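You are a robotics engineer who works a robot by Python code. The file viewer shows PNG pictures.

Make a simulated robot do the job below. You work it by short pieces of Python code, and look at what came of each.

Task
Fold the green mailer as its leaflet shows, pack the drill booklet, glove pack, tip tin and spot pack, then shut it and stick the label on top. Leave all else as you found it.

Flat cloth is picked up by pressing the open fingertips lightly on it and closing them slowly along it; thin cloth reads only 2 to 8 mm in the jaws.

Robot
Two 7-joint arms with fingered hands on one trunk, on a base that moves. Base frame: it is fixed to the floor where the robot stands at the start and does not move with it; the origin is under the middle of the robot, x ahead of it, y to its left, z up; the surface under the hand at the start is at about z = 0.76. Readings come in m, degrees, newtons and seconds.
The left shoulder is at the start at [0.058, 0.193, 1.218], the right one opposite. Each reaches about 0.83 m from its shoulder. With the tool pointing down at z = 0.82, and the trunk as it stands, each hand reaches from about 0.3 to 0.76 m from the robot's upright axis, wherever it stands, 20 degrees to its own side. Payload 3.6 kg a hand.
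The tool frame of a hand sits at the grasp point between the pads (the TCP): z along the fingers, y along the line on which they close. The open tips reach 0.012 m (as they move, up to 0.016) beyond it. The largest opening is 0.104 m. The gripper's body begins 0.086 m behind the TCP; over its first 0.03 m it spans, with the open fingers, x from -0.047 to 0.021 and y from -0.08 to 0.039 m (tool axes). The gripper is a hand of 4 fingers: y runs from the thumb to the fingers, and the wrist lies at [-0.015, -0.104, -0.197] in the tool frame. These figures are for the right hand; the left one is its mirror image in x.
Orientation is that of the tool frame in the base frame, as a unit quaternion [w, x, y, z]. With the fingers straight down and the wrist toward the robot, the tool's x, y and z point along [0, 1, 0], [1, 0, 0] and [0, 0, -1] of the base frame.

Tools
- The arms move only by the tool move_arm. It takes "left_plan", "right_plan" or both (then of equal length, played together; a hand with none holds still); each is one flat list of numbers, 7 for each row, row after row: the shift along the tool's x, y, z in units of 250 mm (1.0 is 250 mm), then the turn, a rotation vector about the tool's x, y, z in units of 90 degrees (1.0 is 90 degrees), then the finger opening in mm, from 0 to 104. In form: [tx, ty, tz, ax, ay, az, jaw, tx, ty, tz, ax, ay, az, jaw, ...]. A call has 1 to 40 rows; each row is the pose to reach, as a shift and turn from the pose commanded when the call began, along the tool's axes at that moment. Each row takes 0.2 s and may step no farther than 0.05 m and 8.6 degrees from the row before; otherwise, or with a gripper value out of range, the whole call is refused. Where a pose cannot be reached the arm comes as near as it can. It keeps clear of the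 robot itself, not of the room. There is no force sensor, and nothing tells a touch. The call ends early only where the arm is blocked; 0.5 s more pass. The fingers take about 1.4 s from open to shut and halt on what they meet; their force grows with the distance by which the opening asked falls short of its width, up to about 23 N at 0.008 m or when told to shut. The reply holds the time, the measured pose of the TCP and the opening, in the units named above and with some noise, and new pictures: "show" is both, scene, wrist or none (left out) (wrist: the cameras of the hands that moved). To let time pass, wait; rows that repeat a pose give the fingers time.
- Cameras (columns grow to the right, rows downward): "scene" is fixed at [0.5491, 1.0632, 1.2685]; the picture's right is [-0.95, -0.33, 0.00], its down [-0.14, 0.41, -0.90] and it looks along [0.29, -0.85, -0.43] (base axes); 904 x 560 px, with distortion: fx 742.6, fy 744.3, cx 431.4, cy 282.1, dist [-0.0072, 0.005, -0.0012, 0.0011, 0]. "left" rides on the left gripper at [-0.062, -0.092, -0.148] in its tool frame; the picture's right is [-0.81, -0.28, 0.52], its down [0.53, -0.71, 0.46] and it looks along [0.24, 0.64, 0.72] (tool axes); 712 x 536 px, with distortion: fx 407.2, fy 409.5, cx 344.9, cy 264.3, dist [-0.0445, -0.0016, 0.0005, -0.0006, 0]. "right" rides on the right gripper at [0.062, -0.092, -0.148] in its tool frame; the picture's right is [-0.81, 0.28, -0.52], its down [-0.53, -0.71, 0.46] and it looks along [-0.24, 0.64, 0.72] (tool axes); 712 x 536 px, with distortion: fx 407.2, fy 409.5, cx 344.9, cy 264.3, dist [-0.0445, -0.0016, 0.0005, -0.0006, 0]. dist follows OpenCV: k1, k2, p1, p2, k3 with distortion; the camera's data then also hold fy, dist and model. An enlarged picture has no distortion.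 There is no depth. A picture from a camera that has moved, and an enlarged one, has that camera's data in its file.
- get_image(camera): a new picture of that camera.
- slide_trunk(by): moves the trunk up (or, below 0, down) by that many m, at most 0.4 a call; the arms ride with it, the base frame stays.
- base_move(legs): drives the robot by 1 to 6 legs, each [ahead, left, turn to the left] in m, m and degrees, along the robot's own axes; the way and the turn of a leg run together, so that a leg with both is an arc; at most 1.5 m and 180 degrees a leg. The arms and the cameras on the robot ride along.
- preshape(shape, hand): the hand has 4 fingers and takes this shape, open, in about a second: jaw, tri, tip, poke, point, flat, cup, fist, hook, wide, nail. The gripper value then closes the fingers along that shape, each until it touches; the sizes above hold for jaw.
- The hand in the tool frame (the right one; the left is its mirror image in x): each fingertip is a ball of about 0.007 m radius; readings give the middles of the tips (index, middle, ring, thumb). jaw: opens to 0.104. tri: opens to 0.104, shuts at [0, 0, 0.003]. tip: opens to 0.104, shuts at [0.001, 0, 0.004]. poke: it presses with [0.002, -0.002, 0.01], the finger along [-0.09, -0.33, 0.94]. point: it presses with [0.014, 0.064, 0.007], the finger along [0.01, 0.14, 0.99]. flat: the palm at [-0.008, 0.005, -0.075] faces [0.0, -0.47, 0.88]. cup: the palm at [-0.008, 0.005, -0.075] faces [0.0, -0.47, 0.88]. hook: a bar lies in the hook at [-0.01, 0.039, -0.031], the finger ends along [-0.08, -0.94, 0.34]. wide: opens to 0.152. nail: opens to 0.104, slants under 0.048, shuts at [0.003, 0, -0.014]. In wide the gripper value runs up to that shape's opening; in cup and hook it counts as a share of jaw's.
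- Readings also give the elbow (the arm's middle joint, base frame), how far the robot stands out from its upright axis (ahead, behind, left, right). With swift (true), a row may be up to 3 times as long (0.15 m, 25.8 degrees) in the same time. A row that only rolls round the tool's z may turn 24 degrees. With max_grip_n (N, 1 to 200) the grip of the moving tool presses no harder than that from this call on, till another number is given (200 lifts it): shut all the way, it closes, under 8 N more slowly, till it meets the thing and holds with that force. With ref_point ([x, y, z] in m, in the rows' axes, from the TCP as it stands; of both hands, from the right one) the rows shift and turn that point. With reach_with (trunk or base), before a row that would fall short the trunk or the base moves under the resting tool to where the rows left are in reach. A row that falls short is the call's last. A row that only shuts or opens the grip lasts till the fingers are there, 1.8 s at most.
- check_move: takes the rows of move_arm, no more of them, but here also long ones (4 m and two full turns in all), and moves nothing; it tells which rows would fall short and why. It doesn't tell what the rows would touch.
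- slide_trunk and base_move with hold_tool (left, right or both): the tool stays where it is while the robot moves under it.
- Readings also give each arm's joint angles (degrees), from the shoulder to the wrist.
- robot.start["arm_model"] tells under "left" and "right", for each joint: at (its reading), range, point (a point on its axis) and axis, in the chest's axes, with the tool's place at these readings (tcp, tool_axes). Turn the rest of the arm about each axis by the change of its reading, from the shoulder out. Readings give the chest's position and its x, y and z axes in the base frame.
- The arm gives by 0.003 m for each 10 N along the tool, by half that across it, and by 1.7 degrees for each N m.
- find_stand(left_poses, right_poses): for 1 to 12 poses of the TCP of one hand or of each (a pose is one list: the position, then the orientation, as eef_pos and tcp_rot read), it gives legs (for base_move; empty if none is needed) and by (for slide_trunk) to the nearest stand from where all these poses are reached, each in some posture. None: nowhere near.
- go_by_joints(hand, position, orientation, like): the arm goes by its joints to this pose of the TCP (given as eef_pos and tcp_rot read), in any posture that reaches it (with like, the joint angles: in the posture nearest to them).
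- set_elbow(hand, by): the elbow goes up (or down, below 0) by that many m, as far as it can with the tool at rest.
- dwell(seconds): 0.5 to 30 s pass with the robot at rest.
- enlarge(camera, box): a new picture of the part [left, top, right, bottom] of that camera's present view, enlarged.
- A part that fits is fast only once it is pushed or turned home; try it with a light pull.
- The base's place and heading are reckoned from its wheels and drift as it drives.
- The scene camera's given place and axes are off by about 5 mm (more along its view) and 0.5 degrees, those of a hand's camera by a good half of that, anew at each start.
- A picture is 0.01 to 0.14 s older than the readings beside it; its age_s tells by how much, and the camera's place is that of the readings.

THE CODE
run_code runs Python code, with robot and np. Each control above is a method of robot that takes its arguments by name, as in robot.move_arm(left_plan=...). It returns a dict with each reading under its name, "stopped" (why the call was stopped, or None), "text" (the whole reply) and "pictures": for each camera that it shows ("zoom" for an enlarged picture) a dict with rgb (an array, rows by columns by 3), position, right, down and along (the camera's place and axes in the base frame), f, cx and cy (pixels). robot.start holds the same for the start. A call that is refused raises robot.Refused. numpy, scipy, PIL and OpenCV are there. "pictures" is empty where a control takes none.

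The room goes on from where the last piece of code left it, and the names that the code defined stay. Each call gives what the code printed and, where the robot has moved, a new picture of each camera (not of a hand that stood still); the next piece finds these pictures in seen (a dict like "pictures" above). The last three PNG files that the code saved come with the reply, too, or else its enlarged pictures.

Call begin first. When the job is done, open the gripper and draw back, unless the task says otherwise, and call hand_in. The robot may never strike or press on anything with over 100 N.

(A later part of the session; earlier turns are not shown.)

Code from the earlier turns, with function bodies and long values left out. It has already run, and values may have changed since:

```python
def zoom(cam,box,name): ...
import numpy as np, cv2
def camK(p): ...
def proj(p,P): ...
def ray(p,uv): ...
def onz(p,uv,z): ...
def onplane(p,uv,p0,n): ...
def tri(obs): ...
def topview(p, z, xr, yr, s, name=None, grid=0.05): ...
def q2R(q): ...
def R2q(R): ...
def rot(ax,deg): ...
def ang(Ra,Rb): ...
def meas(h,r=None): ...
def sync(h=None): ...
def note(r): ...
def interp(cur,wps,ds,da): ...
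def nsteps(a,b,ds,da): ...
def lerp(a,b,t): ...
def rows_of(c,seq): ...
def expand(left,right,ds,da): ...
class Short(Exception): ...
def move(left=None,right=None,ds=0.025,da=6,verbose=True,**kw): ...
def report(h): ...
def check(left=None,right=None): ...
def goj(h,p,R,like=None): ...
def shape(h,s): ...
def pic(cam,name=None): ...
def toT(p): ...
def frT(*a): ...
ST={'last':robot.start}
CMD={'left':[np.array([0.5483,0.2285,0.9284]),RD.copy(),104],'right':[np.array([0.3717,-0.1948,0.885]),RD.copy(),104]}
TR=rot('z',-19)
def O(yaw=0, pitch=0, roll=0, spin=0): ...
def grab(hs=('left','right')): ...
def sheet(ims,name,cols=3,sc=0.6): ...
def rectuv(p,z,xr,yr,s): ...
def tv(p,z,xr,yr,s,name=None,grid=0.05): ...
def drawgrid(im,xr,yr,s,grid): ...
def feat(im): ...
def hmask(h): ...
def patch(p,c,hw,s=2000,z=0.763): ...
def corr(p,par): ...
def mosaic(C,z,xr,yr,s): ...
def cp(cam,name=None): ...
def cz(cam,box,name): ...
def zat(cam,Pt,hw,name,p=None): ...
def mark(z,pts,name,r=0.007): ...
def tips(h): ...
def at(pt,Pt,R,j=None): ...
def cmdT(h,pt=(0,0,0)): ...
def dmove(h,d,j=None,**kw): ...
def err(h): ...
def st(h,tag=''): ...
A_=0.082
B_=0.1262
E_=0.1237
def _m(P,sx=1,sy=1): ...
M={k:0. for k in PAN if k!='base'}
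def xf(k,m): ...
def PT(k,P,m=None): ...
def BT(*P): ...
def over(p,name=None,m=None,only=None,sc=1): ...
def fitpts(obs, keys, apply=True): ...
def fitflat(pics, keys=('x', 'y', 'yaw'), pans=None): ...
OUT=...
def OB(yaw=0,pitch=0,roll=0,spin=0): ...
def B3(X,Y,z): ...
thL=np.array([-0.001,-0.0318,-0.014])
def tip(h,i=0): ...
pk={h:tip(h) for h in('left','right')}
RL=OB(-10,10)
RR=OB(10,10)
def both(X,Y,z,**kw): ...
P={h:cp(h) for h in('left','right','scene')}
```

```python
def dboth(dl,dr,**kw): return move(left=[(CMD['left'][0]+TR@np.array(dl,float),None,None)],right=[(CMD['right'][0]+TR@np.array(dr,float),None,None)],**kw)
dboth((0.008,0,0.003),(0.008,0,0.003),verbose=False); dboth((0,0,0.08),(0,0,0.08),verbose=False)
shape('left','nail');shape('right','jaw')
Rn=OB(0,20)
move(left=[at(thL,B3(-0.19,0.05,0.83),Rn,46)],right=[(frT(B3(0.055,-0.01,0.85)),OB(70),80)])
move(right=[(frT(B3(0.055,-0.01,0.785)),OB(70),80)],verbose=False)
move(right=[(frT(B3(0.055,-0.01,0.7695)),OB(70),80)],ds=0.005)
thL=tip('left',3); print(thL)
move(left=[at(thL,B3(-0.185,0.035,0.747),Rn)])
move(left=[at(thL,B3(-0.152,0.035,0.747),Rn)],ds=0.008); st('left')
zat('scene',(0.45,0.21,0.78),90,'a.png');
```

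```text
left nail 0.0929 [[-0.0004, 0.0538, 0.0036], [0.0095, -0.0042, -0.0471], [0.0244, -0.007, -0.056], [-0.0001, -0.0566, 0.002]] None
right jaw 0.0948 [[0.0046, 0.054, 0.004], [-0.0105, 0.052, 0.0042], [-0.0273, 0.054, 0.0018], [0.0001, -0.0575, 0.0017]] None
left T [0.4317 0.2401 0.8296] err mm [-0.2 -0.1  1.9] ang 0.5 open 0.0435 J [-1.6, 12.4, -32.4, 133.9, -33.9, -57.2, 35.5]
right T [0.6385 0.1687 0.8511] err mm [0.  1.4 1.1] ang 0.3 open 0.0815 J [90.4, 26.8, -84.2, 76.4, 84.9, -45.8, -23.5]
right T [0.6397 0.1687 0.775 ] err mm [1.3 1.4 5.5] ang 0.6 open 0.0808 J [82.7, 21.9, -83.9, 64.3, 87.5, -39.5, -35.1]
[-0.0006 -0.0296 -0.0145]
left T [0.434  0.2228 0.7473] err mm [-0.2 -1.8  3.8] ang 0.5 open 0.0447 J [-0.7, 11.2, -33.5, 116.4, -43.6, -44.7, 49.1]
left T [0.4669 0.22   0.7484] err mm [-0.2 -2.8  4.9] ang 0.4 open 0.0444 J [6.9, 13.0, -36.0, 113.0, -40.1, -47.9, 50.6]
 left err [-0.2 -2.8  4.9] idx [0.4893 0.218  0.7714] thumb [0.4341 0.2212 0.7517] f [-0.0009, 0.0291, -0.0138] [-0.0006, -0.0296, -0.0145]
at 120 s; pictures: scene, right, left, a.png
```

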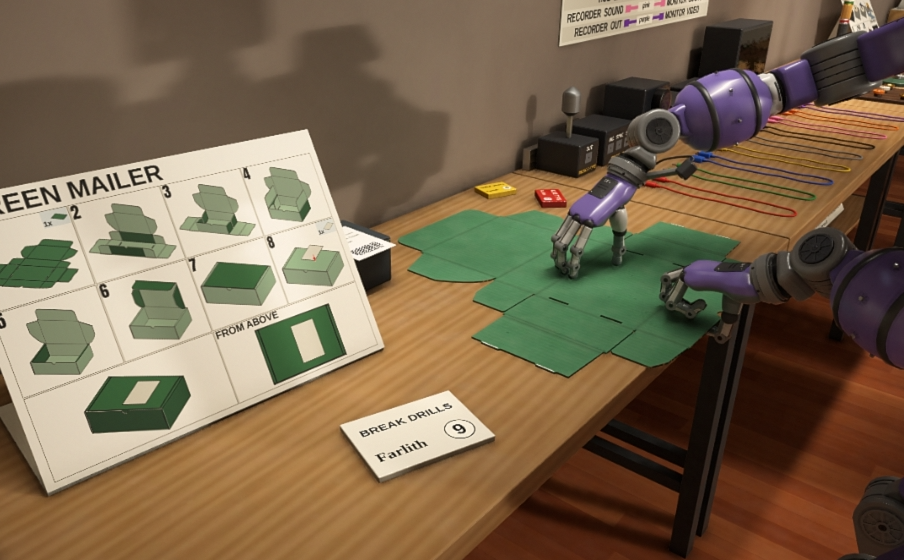

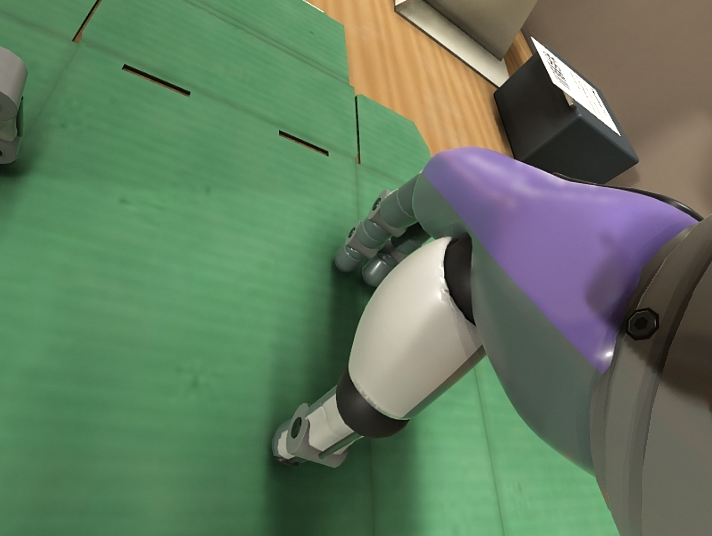

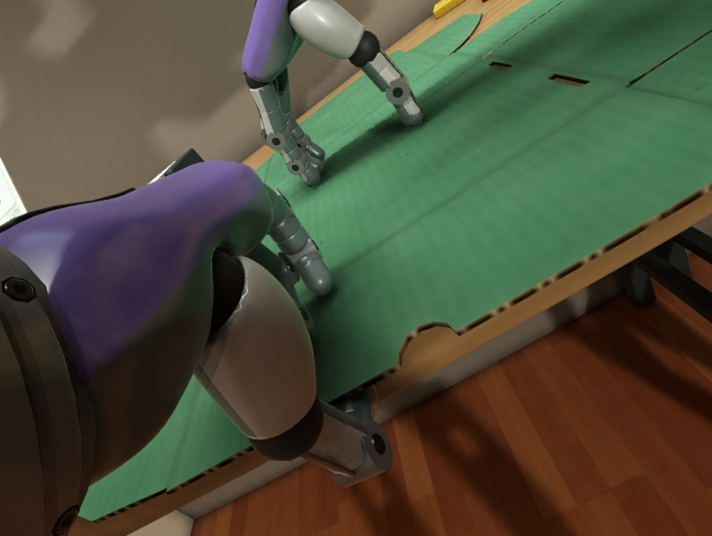

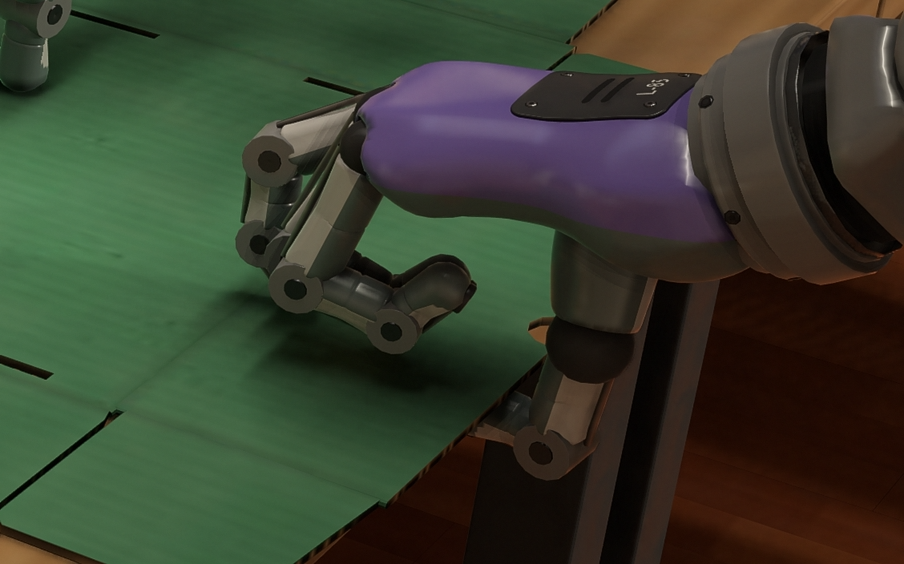

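```python
def Fp(th,r=0.068,Y=0.035,d=0.0085):
    m=dict(M);m['F']=th; return PT('F',(-A_-r,Y,-d),m)
move(left=[at(thL,Fp(t),Rn) for t in range(0,46,5)],ds=0.01); st('left'); print(err('right'))
M['F']=45; over(cp('left'),'a.png')
move(left=[at(thL,Fp(t),Rn) for t in range(50,91,5)],ds=0.01); st('left'); print(err('right'))
M['F']=90; over(cp('left'),'b.png');over(cp('right'),'c.png');
```

```text
left T [0.4807 0.2211 0.8012] err mm [-2.3 -0.8  0.3] ang 0.3 open 0.0457 J [10.8, 13.4, -36.6, 121.6, -32.9, -58.0, 42.9]
 left err [-2.3 -0.8  0.3] idx [0.5033 0.219  0.8241] thumb [0.4464 0.2213 0.8044] f [-0.0009, 0.0291, -0.0138] [-0.0016, -0.0312, -0.0147]
[4.1259 2.0271 8.7   ]
left T [0.5272 0.218  0.8274] err mm [-1.3 -1.2  0.6] ang 0.2 open 0.0461 J [20.7, 12.9, -36.6, 120.0, -25.8, -63.9, 40.1]
 left err [-1.3 -1.2  0.6] idx [0.5498 0.2159 0.8503] thumb [0.4929 0.2183 0.8306] f [-0.0009, 0.0291, -0.0138] [-0.0016, -0.0312, -0.0147]
[4.2717 0.0678 7.8   ]
at 125 s; pictures: scene, left, a.png, b.png, c.png
```

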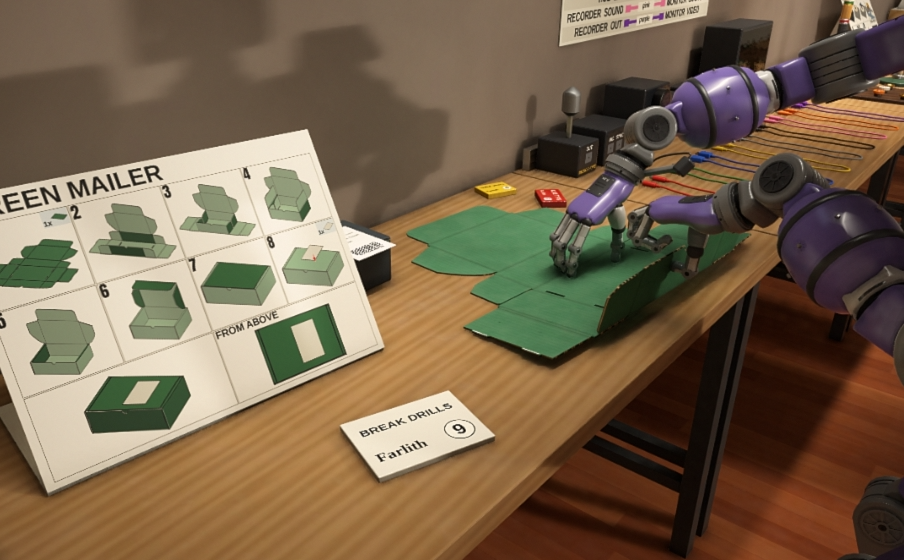

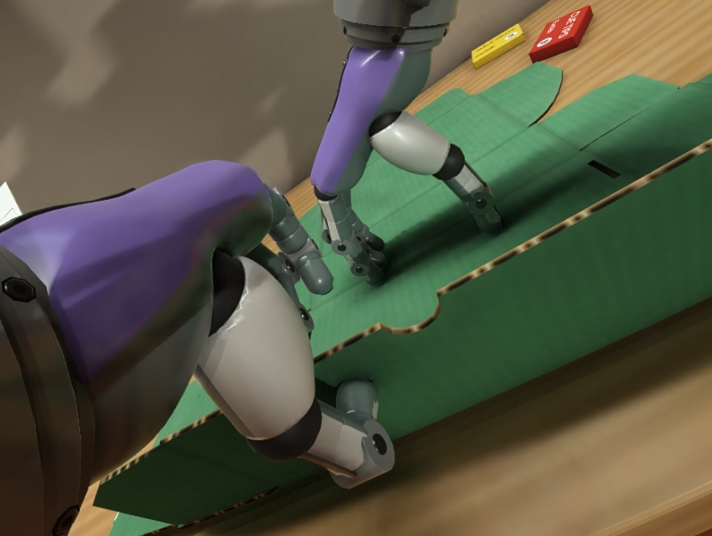

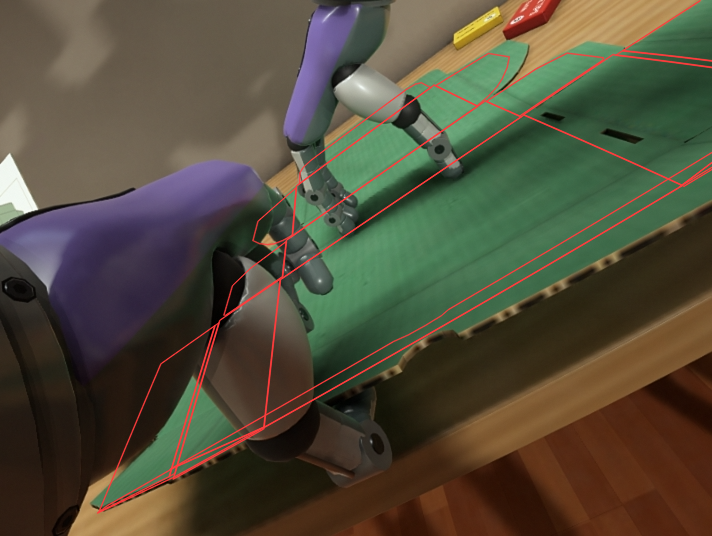

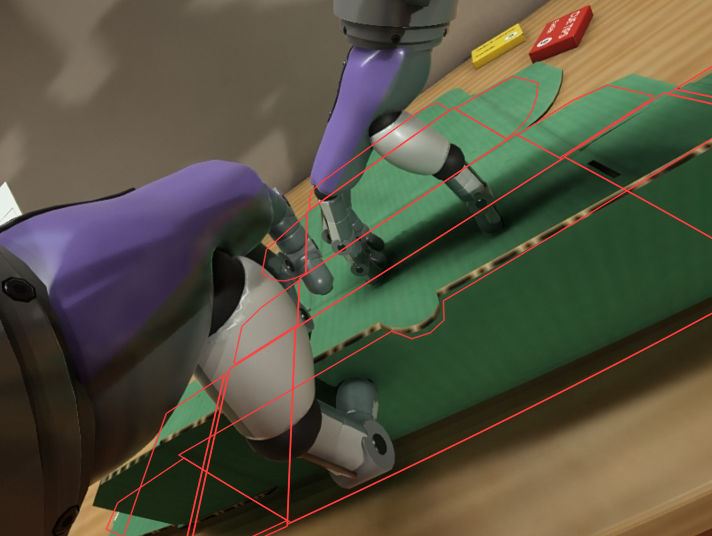

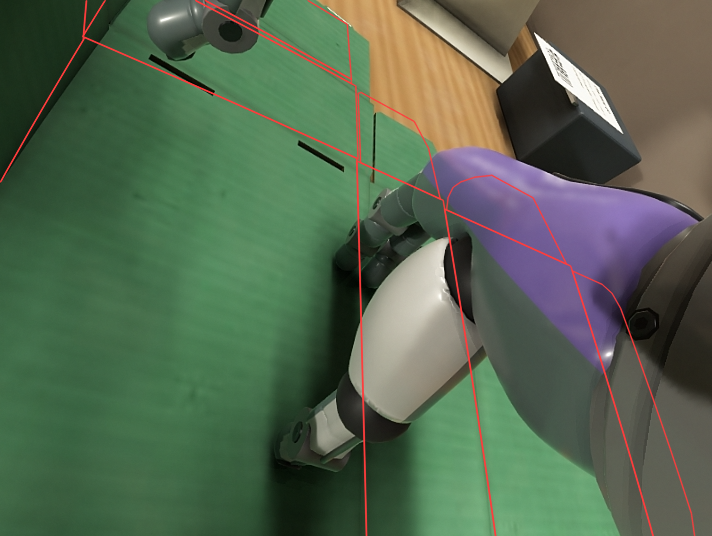

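```python
Pa={h:cp(h) for h in('left','right','scene')}
za=zat('scene',(0.53,0.38,0.79),90,'a.png')
move(left=[at(thL,Fp(t),Rn) for t in range(85,19,-5)],ds=0.01); st('left'); print(err('right'))
P={h:cp(h) for h in('left','right','scene')}
OUTB={k:v for k,v in OUT.items() if k not in('F','eFL','eFR')}
fitflat([P['left'],P['right'],P['scene']],pans=OUTB)
zb=zat('scene',(0.53,0.38,0.79),90,'b.png'); M['F']=45; over(zb,'b.png');
```

```text
left T [0.4714 0.2214 0.7768] err mm [ 1.1 -1.2  2.7] ang 0.4 open 0.0461 J [9.0, 14.8, -37.6, 118.6, -36.2, -54.5, 47.6]
 left err [ 1.1 -1.2  2.7] idx [0.494  0.2193 0.7996] thumb [0.437  0.2216 0.7801] f [-0.0009, 0.0291, -0.0138] [-0.0016, -0.0312, -0.0147]
[2.2799 0.0165 4.6   ]
fit 168 rms 0.61 {'x': 0.5877, 'y': 0.1718, 'yaw': -7.1278}
at 128 s; pictures: scene, left, a.png, b.png
```

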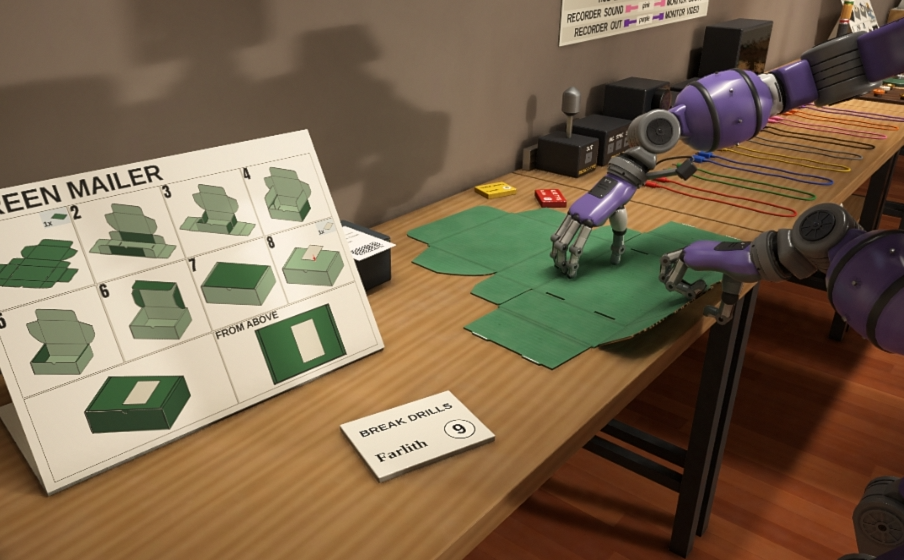

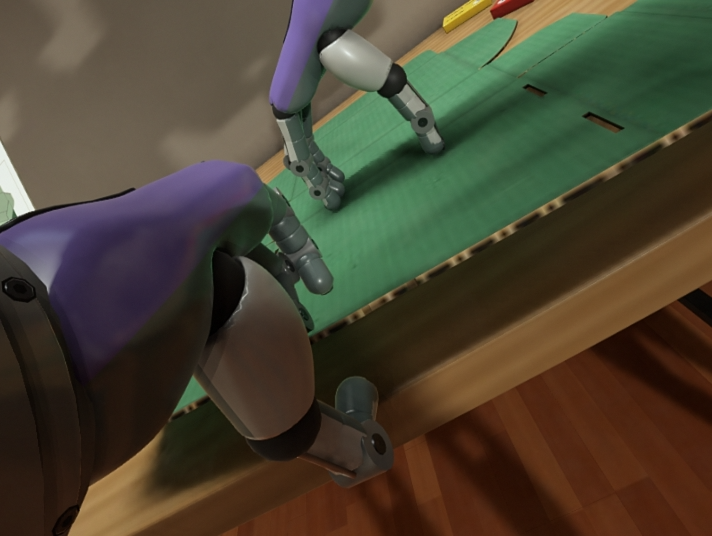

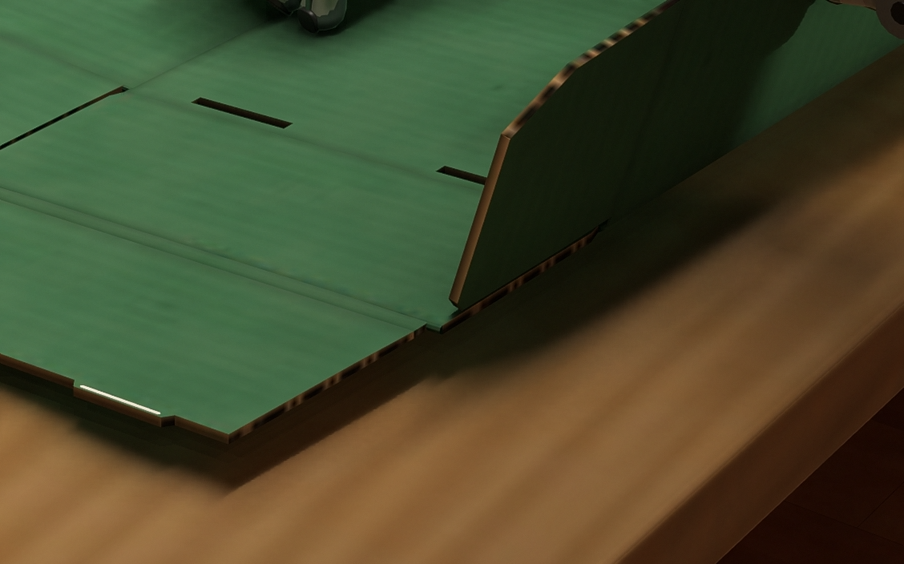

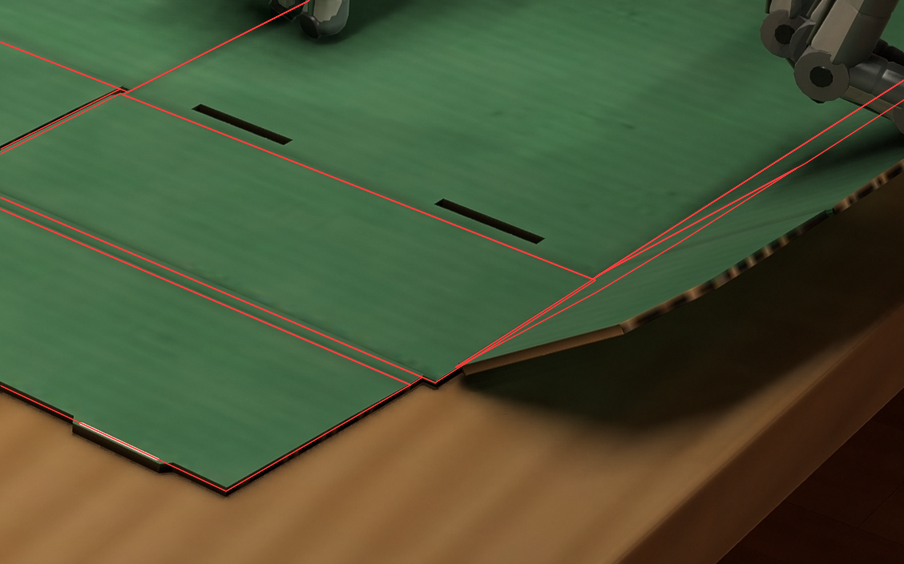

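```python
dmove('left',(0,0,0.03),ds=0.01); dmove('left',(0.0,0,0.05),ds=0.01); dmove('left',(0.03,0.03,0.0))
P={h:cp(h) for h in('left','right','scene')}
zb=zat('scene',(0.50,0.33,0.79),90,'b.png'); over(zb,'b.png'); over(P['left'],'a.png');
```

```text
left T [0.4703 0.2206 0.8056] err mm [-0.  -2.   1.5] ang 0.4 open 0.0461 J [10.2, 15.3, -38.4, 124.0, -33.9, -59.9, 44.6]
left T [0.4708 0.221  0.8549] err mm [ 0.5 -1.6  0.8] ang 0.4 open 0.0461 J [12.2, 13.9, -38.2, 132.4, -30.4, -68.8, 37.8]
left T [0.5012 0.2519 0.855 ] err mm [ 0.9 -0.7  0.9] ang 0.2 open 0.0461 J [16.1, 18.2, -33.4, 130.8, -22.0, -67.6, 37.6]
at 132 s; pictures: scene, left, b.png, a.png
```

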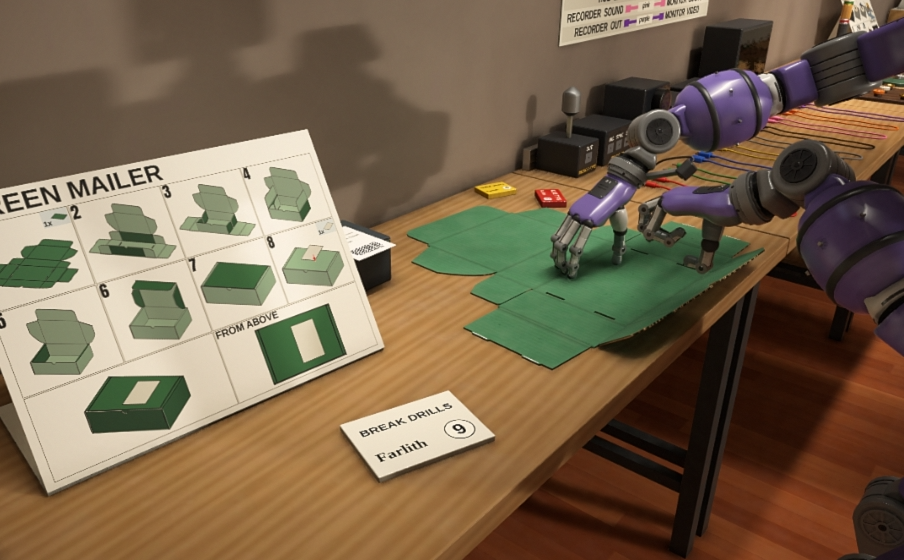

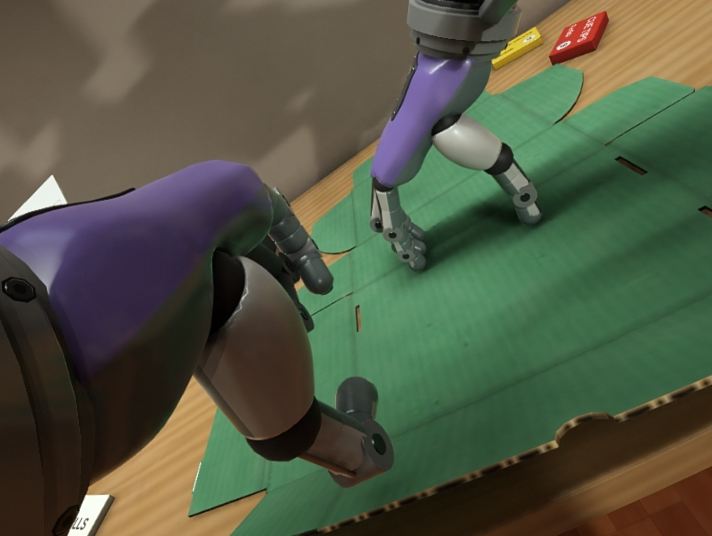

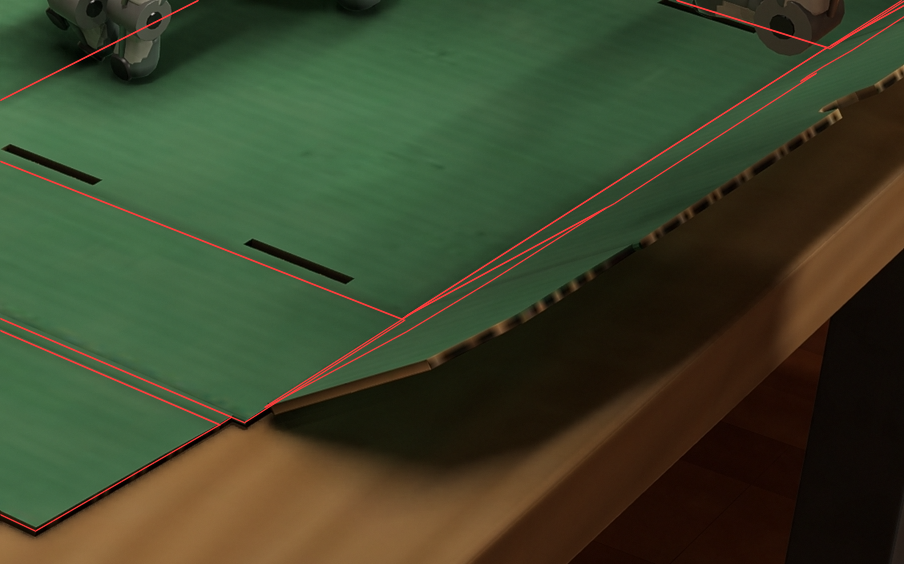

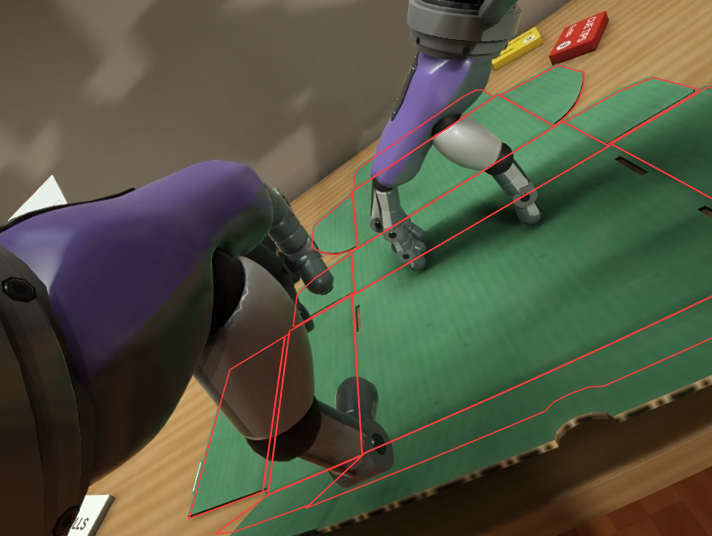

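```python
fitpts([(zb,'eFL',(-0.141,0.2),(432,365)),(zb,'F',(-0.160,E_),(642,243)),(P['left'],'F',(-0.160,0.011),(557,446)),(P['left'],'F',(-0.160,-0.011),(612,419))],['F','eFL'])
M0=dict(M); M['F']=75;M['pitch']=5;M['dz']=0.007
o=fitpts([(za,'eFL',(-0.141,0.2),(505,136)),(za,'eFL',(-0.153,0.175),(570,68)),(za,'iL',(-0.076,0.2865),(230,438)),(za,'sL',(-0.083,0.2045),(442,330)),(za,'base',(A_,B_),(127,90)),(Pa['left'],'F',(-0.160,0.011),(382,327)),(Pa['left'],'F',(-0.160,-0.011),(437,293))],['F','eFL','pitch','dz','sL'])
M.clear();M.update(M0)
```

```text
{'F': 36.1947, 'eFL': -1.0035} res mm [-1.7  0.8 -1.6  0.2  2.1 -2.2  4.  -0.9]
{'F': 72.1295, 'eFL': 2.0862, 'pitch': 5.0865, 'dz': 0.0089, 'sL': -0.1562} res mm [-0.7  0.1  0.7  0.4 -0.3  0.1 -0.7 -0.3 -1.1 -0.1 -0.7 -0.6  0.6  0.2]
at 132 s; pictures: none, as the robot has not moved
```

```python
M['eFL']=0
dmove('right',(0,0,0.03))
shape('left','point')
move(right=[(frT(B3(0.015,0.0,0.80)),OB(85),104)])
move(right=[(frT(B3(0.015,0.0,0.78)),OB(85),104)],verbose=False)
move(right=[(frT(B3(0.015,0.0,0.7685)),OB(85),104)],ds=0.005); print(toT(tips('right')))
pL=tip('left'); 
def Fp(th,r=0.068,Y=0.035,d=0.0085):
    m=dict(M);m['F']=th; return PT('F',(-A_-r,Y,-d),m)
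Y0=0.024
w=[at(pL,B3(-0.17,Y0,0.87),OB(-30,35)),at(pL,B3(-0.17,Y0,0.79),OB(-30,40)),at(pL,Fp(30,Y=Y0),OB(-30,40)),at(pL,Fp(90,Y=Y0),OB(-25,35)),at(pL,Fp(140,Y=Y0),OB(-20,25))]
check(left=w);
```

```text
right T [0.639  0.167  0.8003] err mm [ 0.6 -0.3  0.8] ang 0.1 open 0.0814 J [86.1, 24.0, -85.8, 69.1, 86.8, -40.8, -30.0]
left point 0.0002 [[-0.0131, 0.0643, -0.0001], [0.0103, -0.0079, -0.0523], [0.0246, -0.0112, -0.0584], [-0.0181, 0.033, -0.0272]] None
right T [0.6024 0.1686 0.8012] err mm [-0.1 -1.3  1.2] ang 0.4 open 0.0969 J [84.7, 26.7, -84.8, 75.1, 90.2, -44.6, -40.2]
right T [0.6047 0.1707 0.7734] err mm [2.1 0.8 4.9] ang 1.1 open 0.0957 J [81.3, 24.5, -83.5, 69.7, 91.7, -42.8, -46.0]
[[0.6113 0.2276 0.7721]
 [0.6268 0.2256 0.7707]
 [0.6434 0.2238 0.7746]
 [0.592  0.1133 0.7721]]
every row is in reach
left fingertips at the last pose, as now bent (base frame): [[0.59, 0.006, 0.814], [0.548, 0.085, 0.837], [0.555, 0.1, 0.841], [0.56, 0.032, 0.826]]
at 137 s; pictures: scene, right, left
```

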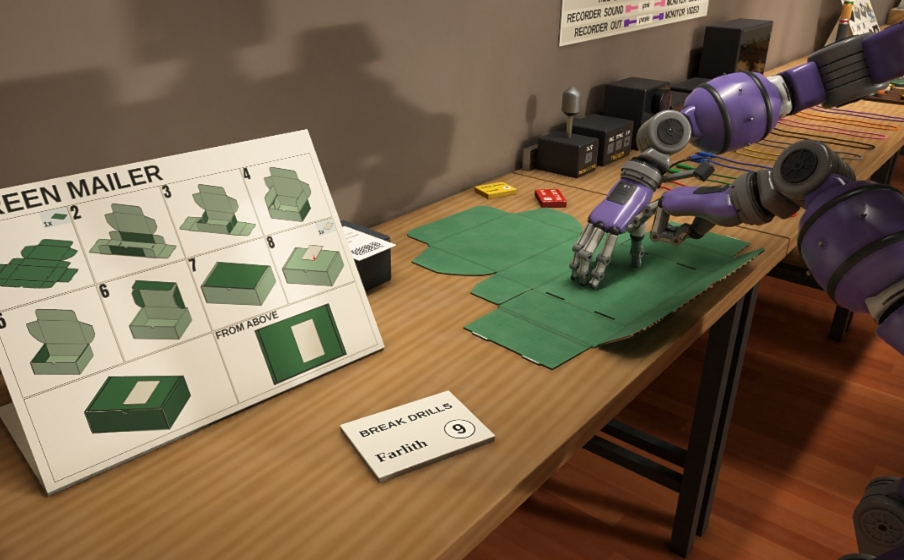

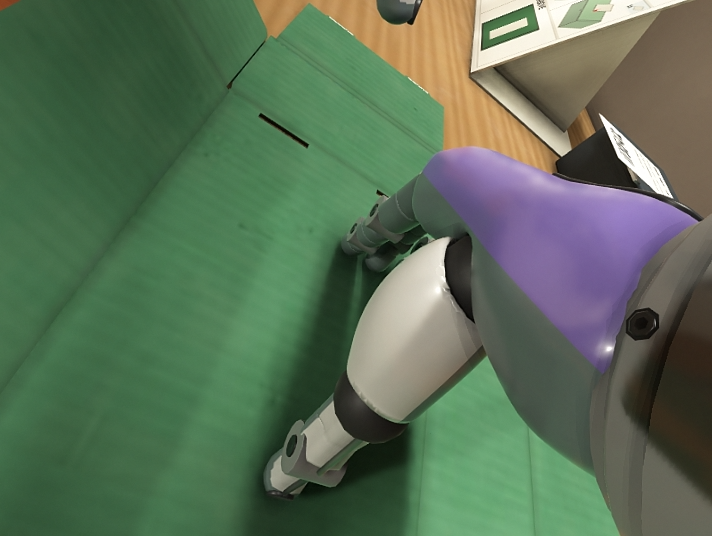

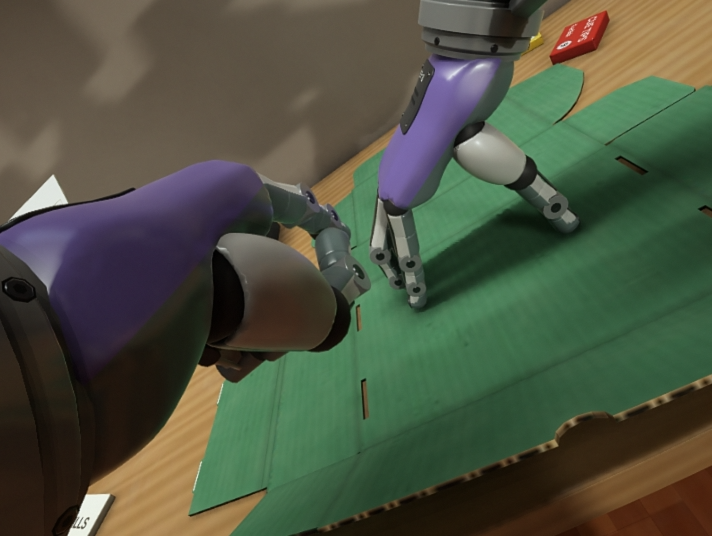

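```python
move(left=[at(pL,B3(-0.10,0.06,0.89),OB(-15,30))]+w[:2]); 
move(left=[w[2]],ds=0.008); zat('scene',(0.46,0.24,0.8),110,'a.png')
def Ro(t): return OB(np.interp(t,[30,90,140],[-30,-25,-20]),np.interp(t,[30,90,140],[40,35,25]))
move(left=[at(pL,Fp(t,Y=Y0),Ro(t)) for t in range(35,101,5)],ds=0.01); st('left'); print(err('right'))
M['F']=100
over(zat('scene',(0.52,0.3,0.8),110,'b.png'),'b.png');
```

```text
left T [0.3924 0.2546 0.7511] err mm [-0.2 -1.7  0.5] ang 0.2 open 0.0002 J [-9.6, 29.6, -21.1, 109.6, -26.8, 11.3, 36.6]
left T [0.4171 0.2518 0.7505] err mm [-0.1 -1.4  0.9] ang 0.2 open 0.0002 J [-4.4, 30.5, -23.7, 107.9, -26.0, 9.0, 38.3]
left T [0.4735 0.2428 0.798 ] err mm [-2.1 -1.2  0.6] ang 0.2 open 0.096 J [10.6, 38.1, -35.6, 118.6, -20.3, -19.5, 44.7]
 left err [-2.1 -1.2  0.6] idx [0.5107 0.2042 0.8314] thumb [0.474  0.2214 0.8376] f [-0.0139, 0.0616, 0.0003] [-0.0182, 0.0312, -0.0268]
[2.4515 0.4607 4.9   ]
at 148 s; pictures: scene, left, a.png, b.png
```

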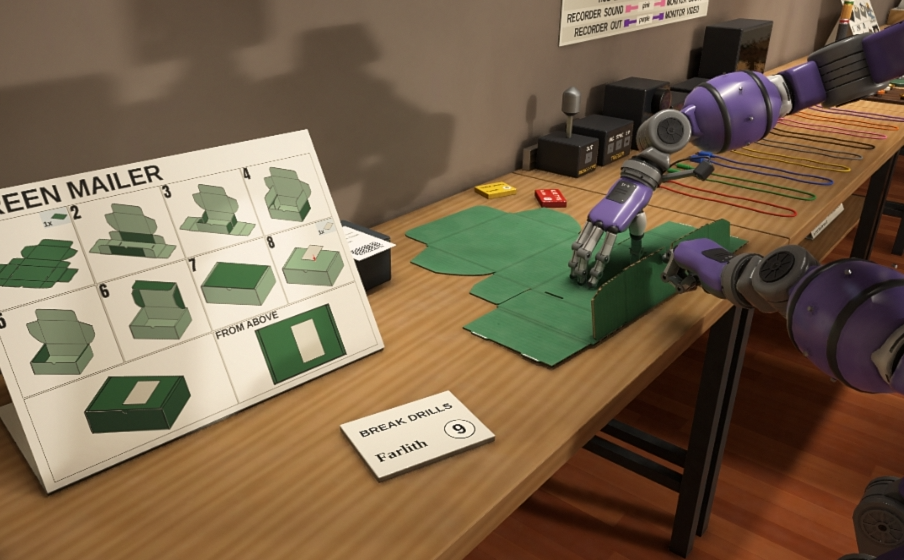

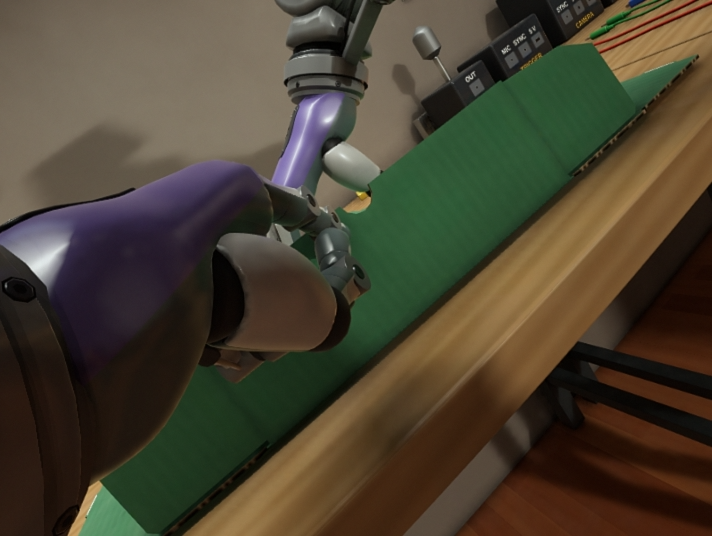

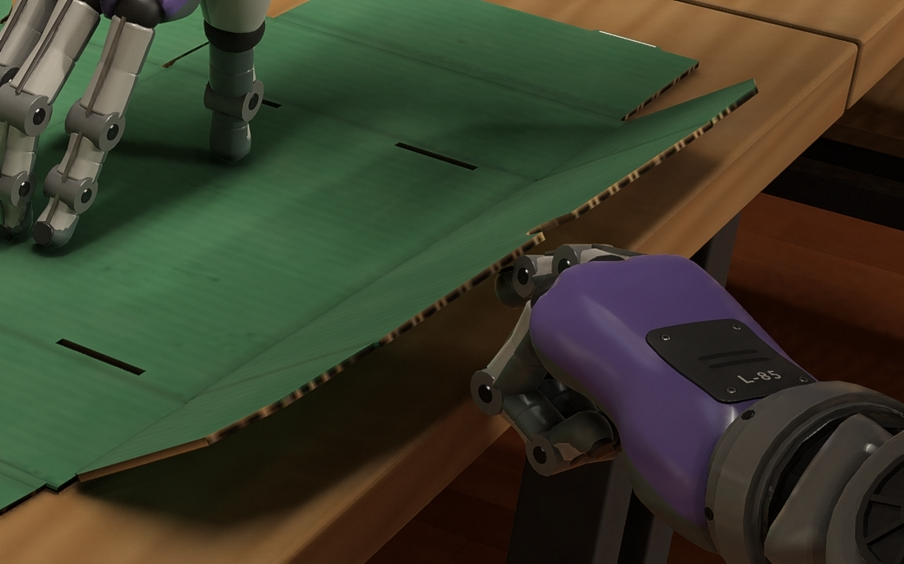

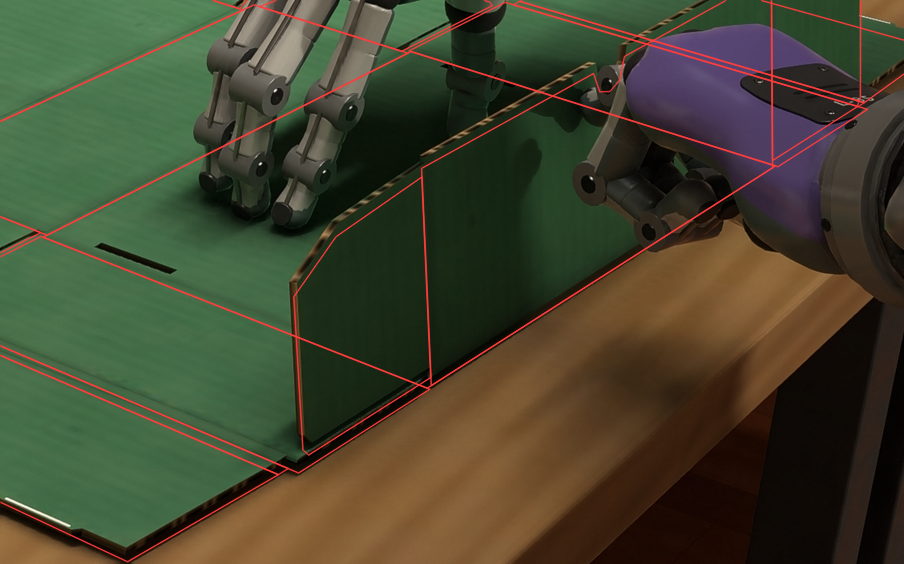

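```python
move(left=[at(pL,Fp(t,Y=Y0),Ro(t)) for t in range(105,141,5)],ds=0.01); st('left'); print(err('right'))
robot.dwell(seconds=2)
M['F']=140
za=zat('scene',(0.52,0.3,0.8),110,'a.png');over(za,'a.png')
move(left=[at(pL,Fp(t,Y=Y0),Ro(t)) for t in range(135,59,-5)],ds=0.01); 
M['F']=95
zb=zat('scene',(0.52,0.3,0.8),110,'b.png');over(zb,'b.png');
```

```text
left T [0.5117 0.2353 0.7914] err mm [-0.4 -2.5  4.6] ang 0.6 open 0.0 J [22.9, 36.3, -42.4, 115.8, -10.6, -33.3, 41.8]
 left err [-0.4 -2.5  4.6] idx [0.5561 0.1971 0.8198] thumb [0.5183 0.2117 0.8291] f [-0.014, 0.0636, -0.001] [-0.0182, 0.0312, -0.0268]
[2.0376 0.7412 5.4   ]
left T [0.4357 0.2486 0.7813] err mm [-0.1 -1.6  1.6] ang 0.3 open 0.0 J [-1.4, 34.1, -26.9, 115.5, -26.7, -3.4, 42.8]
at 157 s; pictures: scene, right, left, a.png, b.png
```

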